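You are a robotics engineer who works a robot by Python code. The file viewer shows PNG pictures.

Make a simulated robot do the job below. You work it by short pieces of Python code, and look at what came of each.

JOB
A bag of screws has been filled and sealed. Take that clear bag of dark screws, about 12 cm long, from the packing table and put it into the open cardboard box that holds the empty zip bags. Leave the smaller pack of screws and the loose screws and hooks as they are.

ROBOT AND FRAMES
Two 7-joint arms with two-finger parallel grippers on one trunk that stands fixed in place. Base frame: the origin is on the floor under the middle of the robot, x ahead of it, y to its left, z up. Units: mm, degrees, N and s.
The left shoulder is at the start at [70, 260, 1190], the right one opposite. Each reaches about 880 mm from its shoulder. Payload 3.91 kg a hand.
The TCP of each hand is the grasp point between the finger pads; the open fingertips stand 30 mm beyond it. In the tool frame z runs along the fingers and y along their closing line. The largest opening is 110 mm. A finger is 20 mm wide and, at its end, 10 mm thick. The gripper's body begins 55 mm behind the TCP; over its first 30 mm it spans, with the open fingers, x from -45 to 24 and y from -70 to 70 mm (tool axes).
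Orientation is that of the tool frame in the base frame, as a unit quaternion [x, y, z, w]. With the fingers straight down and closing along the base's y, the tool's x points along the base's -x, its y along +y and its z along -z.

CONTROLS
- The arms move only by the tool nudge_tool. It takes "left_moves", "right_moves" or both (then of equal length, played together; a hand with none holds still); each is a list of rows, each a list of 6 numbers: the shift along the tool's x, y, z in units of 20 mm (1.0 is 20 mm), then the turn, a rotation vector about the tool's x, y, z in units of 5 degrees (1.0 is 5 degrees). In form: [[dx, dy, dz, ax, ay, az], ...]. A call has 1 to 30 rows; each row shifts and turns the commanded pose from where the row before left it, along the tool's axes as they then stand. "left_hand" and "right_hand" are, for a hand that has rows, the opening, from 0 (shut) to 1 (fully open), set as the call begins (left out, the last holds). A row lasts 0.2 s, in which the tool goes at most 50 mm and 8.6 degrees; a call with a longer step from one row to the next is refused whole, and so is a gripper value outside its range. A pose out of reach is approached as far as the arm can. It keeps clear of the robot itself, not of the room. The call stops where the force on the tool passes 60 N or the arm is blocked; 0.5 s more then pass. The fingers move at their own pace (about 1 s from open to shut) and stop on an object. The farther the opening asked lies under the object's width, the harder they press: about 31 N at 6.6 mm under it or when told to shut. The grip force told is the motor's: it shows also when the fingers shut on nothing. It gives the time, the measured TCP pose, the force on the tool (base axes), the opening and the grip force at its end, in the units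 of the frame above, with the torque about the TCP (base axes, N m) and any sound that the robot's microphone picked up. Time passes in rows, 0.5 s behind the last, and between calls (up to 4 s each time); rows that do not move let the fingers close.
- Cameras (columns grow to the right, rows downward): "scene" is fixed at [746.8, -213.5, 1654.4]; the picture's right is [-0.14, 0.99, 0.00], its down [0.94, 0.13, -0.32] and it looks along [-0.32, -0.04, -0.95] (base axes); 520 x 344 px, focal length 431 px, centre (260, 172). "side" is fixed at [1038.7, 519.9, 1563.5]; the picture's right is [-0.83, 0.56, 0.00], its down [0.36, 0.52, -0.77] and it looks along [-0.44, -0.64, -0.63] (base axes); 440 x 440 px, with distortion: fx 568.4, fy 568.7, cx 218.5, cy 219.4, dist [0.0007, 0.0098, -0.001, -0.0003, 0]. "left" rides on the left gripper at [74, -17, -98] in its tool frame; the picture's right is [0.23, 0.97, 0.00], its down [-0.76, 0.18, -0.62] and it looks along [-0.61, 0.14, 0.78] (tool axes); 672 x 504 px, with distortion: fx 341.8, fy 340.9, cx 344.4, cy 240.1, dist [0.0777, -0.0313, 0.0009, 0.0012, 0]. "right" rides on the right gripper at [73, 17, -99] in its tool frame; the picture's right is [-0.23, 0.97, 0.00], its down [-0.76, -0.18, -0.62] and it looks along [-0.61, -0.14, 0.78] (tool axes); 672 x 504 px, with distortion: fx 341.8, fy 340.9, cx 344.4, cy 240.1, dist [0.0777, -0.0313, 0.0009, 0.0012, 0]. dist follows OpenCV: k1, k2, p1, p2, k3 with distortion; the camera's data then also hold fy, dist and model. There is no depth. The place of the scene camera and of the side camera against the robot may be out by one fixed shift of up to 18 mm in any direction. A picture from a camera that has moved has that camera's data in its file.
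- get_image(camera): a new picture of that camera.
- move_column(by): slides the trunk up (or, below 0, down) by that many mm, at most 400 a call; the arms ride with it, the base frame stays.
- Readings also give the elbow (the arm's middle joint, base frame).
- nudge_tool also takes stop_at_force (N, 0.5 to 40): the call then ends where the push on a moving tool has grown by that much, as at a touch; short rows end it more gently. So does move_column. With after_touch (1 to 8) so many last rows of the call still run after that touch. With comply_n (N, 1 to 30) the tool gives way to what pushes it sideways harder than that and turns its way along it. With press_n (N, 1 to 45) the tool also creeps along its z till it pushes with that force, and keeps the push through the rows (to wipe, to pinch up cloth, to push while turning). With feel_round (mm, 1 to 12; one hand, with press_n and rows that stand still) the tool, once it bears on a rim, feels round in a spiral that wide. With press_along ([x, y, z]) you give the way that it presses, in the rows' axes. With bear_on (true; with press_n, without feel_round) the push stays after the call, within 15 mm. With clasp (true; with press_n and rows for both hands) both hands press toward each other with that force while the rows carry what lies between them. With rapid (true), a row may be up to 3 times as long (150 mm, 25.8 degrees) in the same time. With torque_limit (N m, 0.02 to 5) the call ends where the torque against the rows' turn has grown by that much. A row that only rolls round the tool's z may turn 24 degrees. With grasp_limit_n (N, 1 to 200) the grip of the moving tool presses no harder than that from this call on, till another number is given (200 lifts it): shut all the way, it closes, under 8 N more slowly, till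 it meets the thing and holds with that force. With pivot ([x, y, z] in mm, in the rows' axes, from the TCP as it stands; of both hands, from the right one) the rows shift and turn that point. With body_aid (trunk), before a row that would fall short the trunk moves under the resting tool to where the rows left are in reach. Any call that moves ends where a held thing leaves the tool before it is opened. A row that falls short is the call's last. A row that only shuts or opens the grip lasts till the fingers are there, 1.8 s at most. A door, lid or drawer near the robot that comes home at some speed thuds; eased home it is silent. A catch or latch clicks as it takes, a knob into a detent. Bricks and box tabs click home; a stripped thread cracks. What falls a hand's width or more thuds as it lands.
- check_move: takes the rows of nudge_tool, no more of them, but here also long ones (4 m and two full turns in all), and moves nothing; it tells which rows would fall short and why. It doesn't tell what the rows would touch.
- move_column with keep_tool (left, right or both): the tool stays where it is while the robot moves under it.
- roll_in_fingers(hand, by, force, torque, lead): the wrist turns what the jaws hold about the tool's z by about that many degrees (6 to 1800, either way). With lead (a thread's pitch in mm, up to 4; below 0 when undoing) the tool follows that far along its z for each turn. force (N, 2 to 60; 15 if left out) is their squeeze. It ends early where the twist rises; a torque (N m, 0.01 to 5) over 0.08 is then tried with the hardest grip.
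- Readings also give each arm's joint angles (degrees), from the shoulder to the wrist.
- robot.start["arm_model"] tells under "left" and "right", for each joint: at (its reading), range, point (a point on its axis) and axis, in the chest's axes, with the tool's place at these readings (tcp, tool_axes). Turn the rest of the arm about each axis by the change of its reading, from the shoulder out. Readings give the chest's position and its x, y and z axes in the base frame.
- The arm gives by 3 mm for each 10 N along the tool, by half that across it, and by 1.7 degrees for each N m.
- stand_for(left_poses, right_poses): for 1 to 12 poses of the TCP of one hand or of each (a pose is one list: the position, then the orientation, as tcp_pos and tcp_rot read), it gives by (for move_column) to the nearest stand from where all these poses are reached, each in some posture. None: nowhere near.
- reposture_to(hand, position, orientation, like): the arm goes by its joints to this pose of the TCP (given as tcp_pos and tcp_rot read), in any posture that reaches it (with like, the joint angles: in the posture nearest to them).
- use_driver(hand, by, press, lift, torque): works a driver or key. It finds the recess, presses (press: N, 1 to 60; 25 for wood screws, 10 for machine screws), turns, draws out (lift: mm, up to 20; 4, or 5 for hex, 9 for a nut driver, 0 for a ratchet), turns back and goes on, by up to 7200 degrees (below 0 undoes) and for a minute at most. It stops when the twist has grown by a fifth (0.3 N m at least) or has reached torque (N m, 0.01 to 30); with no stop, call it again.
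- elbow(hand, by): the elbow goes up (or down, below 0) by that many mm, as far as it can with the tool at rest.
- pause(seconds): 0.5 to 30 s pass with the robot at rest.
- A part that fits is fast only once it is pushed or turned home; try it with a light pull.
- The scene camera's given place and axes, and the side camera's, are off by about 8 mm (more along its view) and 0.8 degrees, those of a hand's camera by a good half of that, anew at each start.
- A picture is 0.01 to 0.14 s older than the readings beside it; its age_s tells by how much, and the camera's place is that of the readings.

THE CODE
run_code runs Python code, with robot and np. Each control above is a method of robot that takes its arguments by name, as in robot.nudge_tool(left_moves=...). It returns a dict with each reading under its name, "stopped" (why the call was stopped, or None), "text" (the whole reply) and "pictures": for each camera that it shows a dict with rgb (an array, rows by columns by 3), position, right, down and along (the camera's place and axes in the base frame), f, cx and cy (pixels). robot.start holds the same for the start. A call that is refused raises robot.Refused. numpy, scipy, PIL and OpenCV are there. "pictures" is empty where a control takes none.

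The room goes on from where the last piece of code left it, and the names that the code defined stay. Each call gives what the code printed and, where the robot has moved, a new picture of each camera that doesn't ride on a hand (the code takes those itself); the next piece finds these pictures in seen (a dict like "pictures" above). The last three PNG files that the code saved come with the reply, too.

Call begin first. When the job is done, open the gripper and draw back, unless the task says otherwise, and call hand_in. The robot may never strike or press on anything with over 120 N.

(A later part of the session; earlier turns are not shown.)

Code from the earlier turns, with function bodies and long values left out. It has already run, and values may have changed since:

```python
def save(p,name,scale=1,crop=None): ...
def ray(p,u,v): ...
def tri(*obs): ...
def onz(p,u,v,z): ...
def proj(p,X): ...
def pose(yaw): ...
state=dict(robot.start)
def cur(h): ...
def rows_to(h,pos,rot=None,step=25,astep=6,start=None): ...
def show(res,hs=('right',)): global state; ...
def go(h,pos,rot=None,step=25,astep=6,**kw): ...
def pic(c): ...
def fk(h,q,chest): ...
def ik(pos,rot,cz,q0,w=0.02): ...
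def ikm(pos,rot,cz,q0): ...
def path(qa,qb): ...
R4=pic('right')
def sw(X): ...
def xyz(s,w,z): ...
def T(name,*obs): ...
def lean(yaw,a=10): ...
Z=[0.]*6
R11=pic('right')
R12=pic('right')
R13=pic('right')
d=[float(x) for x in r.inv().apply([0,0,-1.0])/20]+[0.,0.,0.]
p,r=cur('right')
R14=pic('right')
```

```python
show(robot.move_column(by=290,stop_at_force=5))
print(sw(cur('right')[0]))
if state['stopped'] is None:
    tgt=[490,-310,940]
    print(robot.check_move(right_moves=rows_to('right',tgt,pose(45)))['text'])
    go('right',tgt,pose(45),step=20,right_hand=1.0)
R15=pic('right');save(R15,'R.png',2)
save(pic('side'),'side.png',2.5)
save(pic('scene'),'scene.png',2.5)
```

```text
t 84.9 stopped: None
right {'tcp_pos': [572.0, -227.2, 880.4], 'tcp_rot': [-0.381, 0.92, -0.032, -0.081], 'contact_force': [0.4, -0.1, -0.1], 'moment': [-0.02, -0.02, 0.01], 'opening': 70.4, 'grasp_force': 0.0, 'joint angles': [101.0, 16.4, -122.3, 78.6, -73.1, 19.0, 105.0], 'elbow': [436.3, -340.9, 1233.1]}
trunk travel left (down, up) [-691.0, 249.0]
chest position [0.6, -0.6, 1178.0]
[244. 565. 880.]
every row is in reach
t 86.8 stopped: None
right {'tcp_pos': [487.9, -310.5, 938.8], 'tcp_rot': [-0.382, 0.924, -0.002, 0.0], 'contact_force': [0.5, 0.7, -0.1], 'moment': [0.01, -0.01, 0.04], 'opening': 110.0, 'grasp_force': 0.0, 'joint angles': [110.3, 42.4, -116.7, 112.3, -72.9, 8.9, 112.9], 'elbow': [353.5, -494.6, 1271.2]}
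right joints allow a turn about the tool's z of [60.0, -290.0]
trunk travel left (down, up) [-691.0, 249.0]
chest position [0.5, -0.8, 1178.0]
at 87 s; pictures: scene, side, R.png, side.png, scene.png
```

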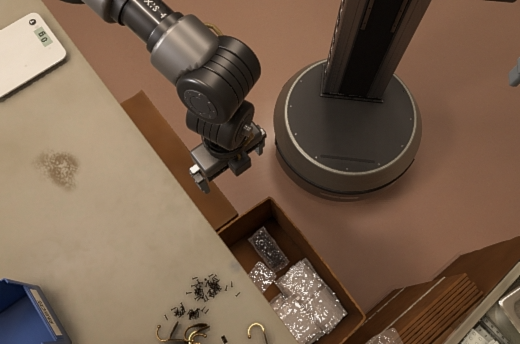

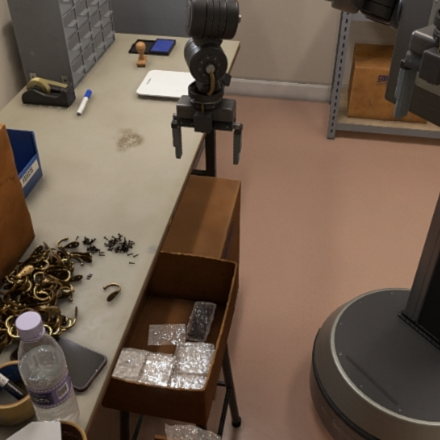

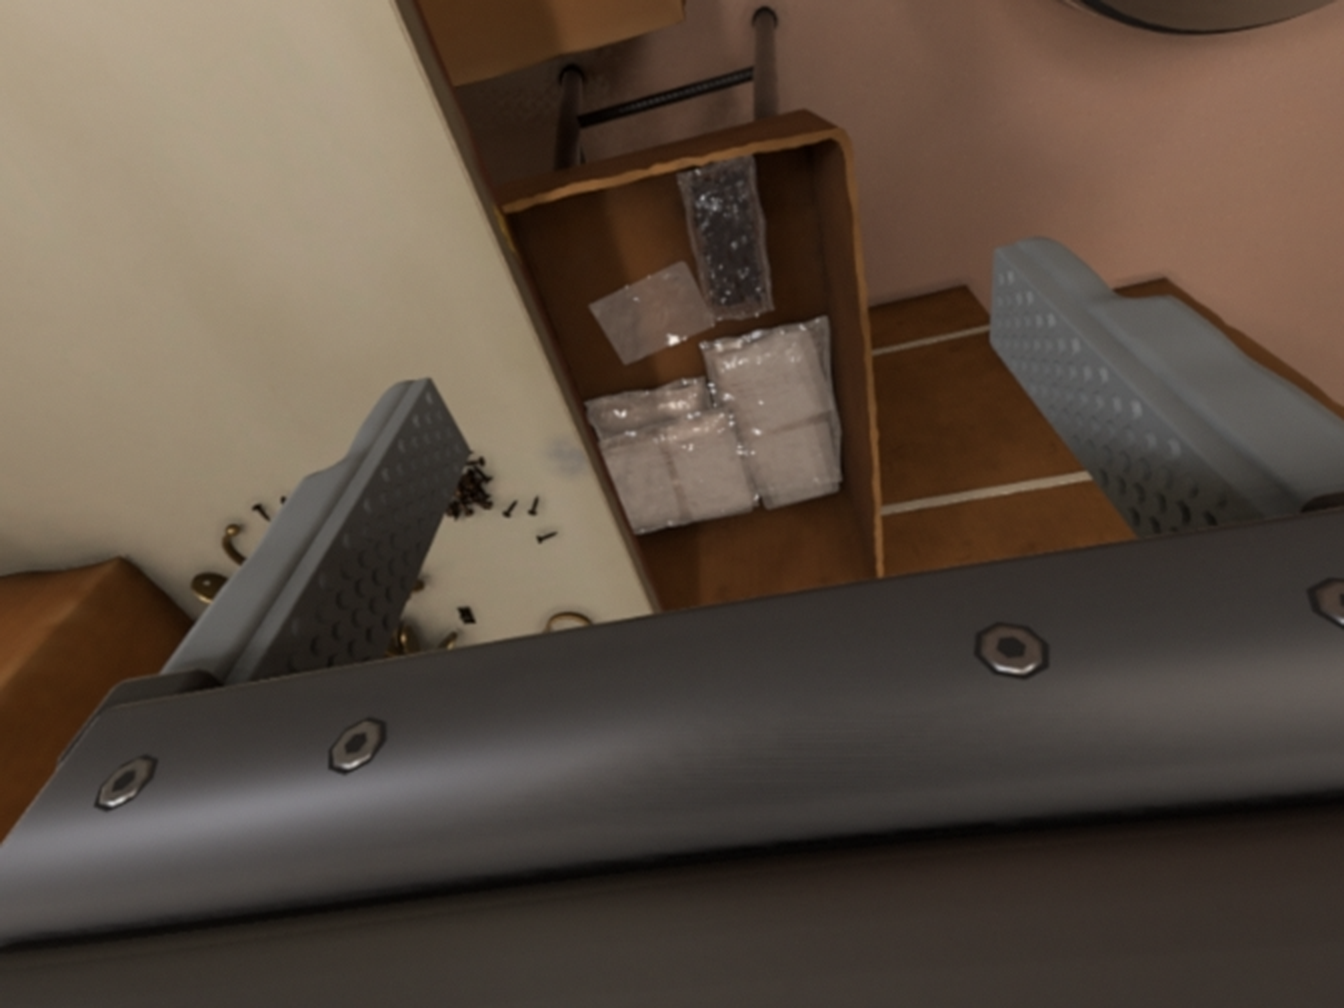

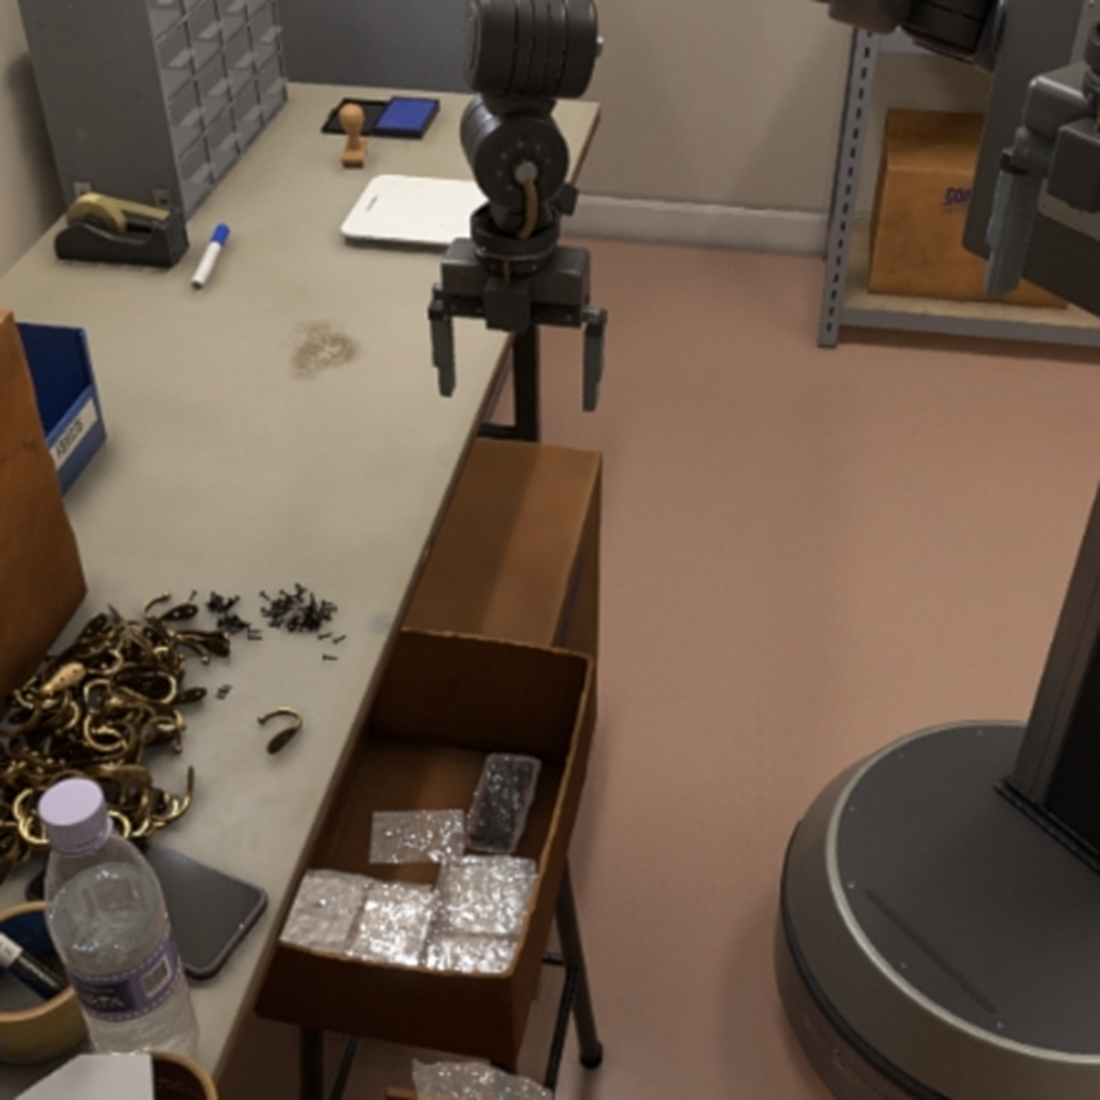

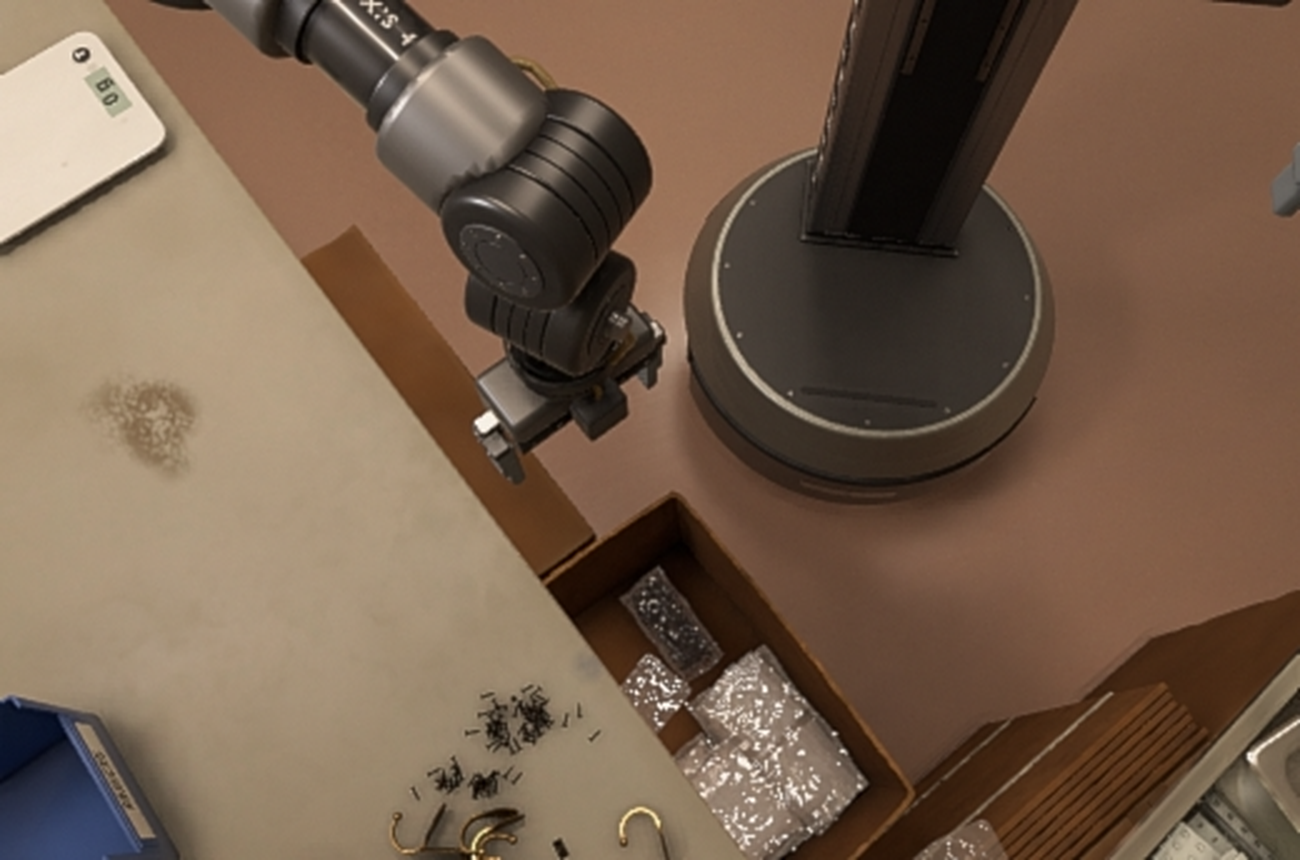

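Request:
hand_in()

```text
Handed in.
```

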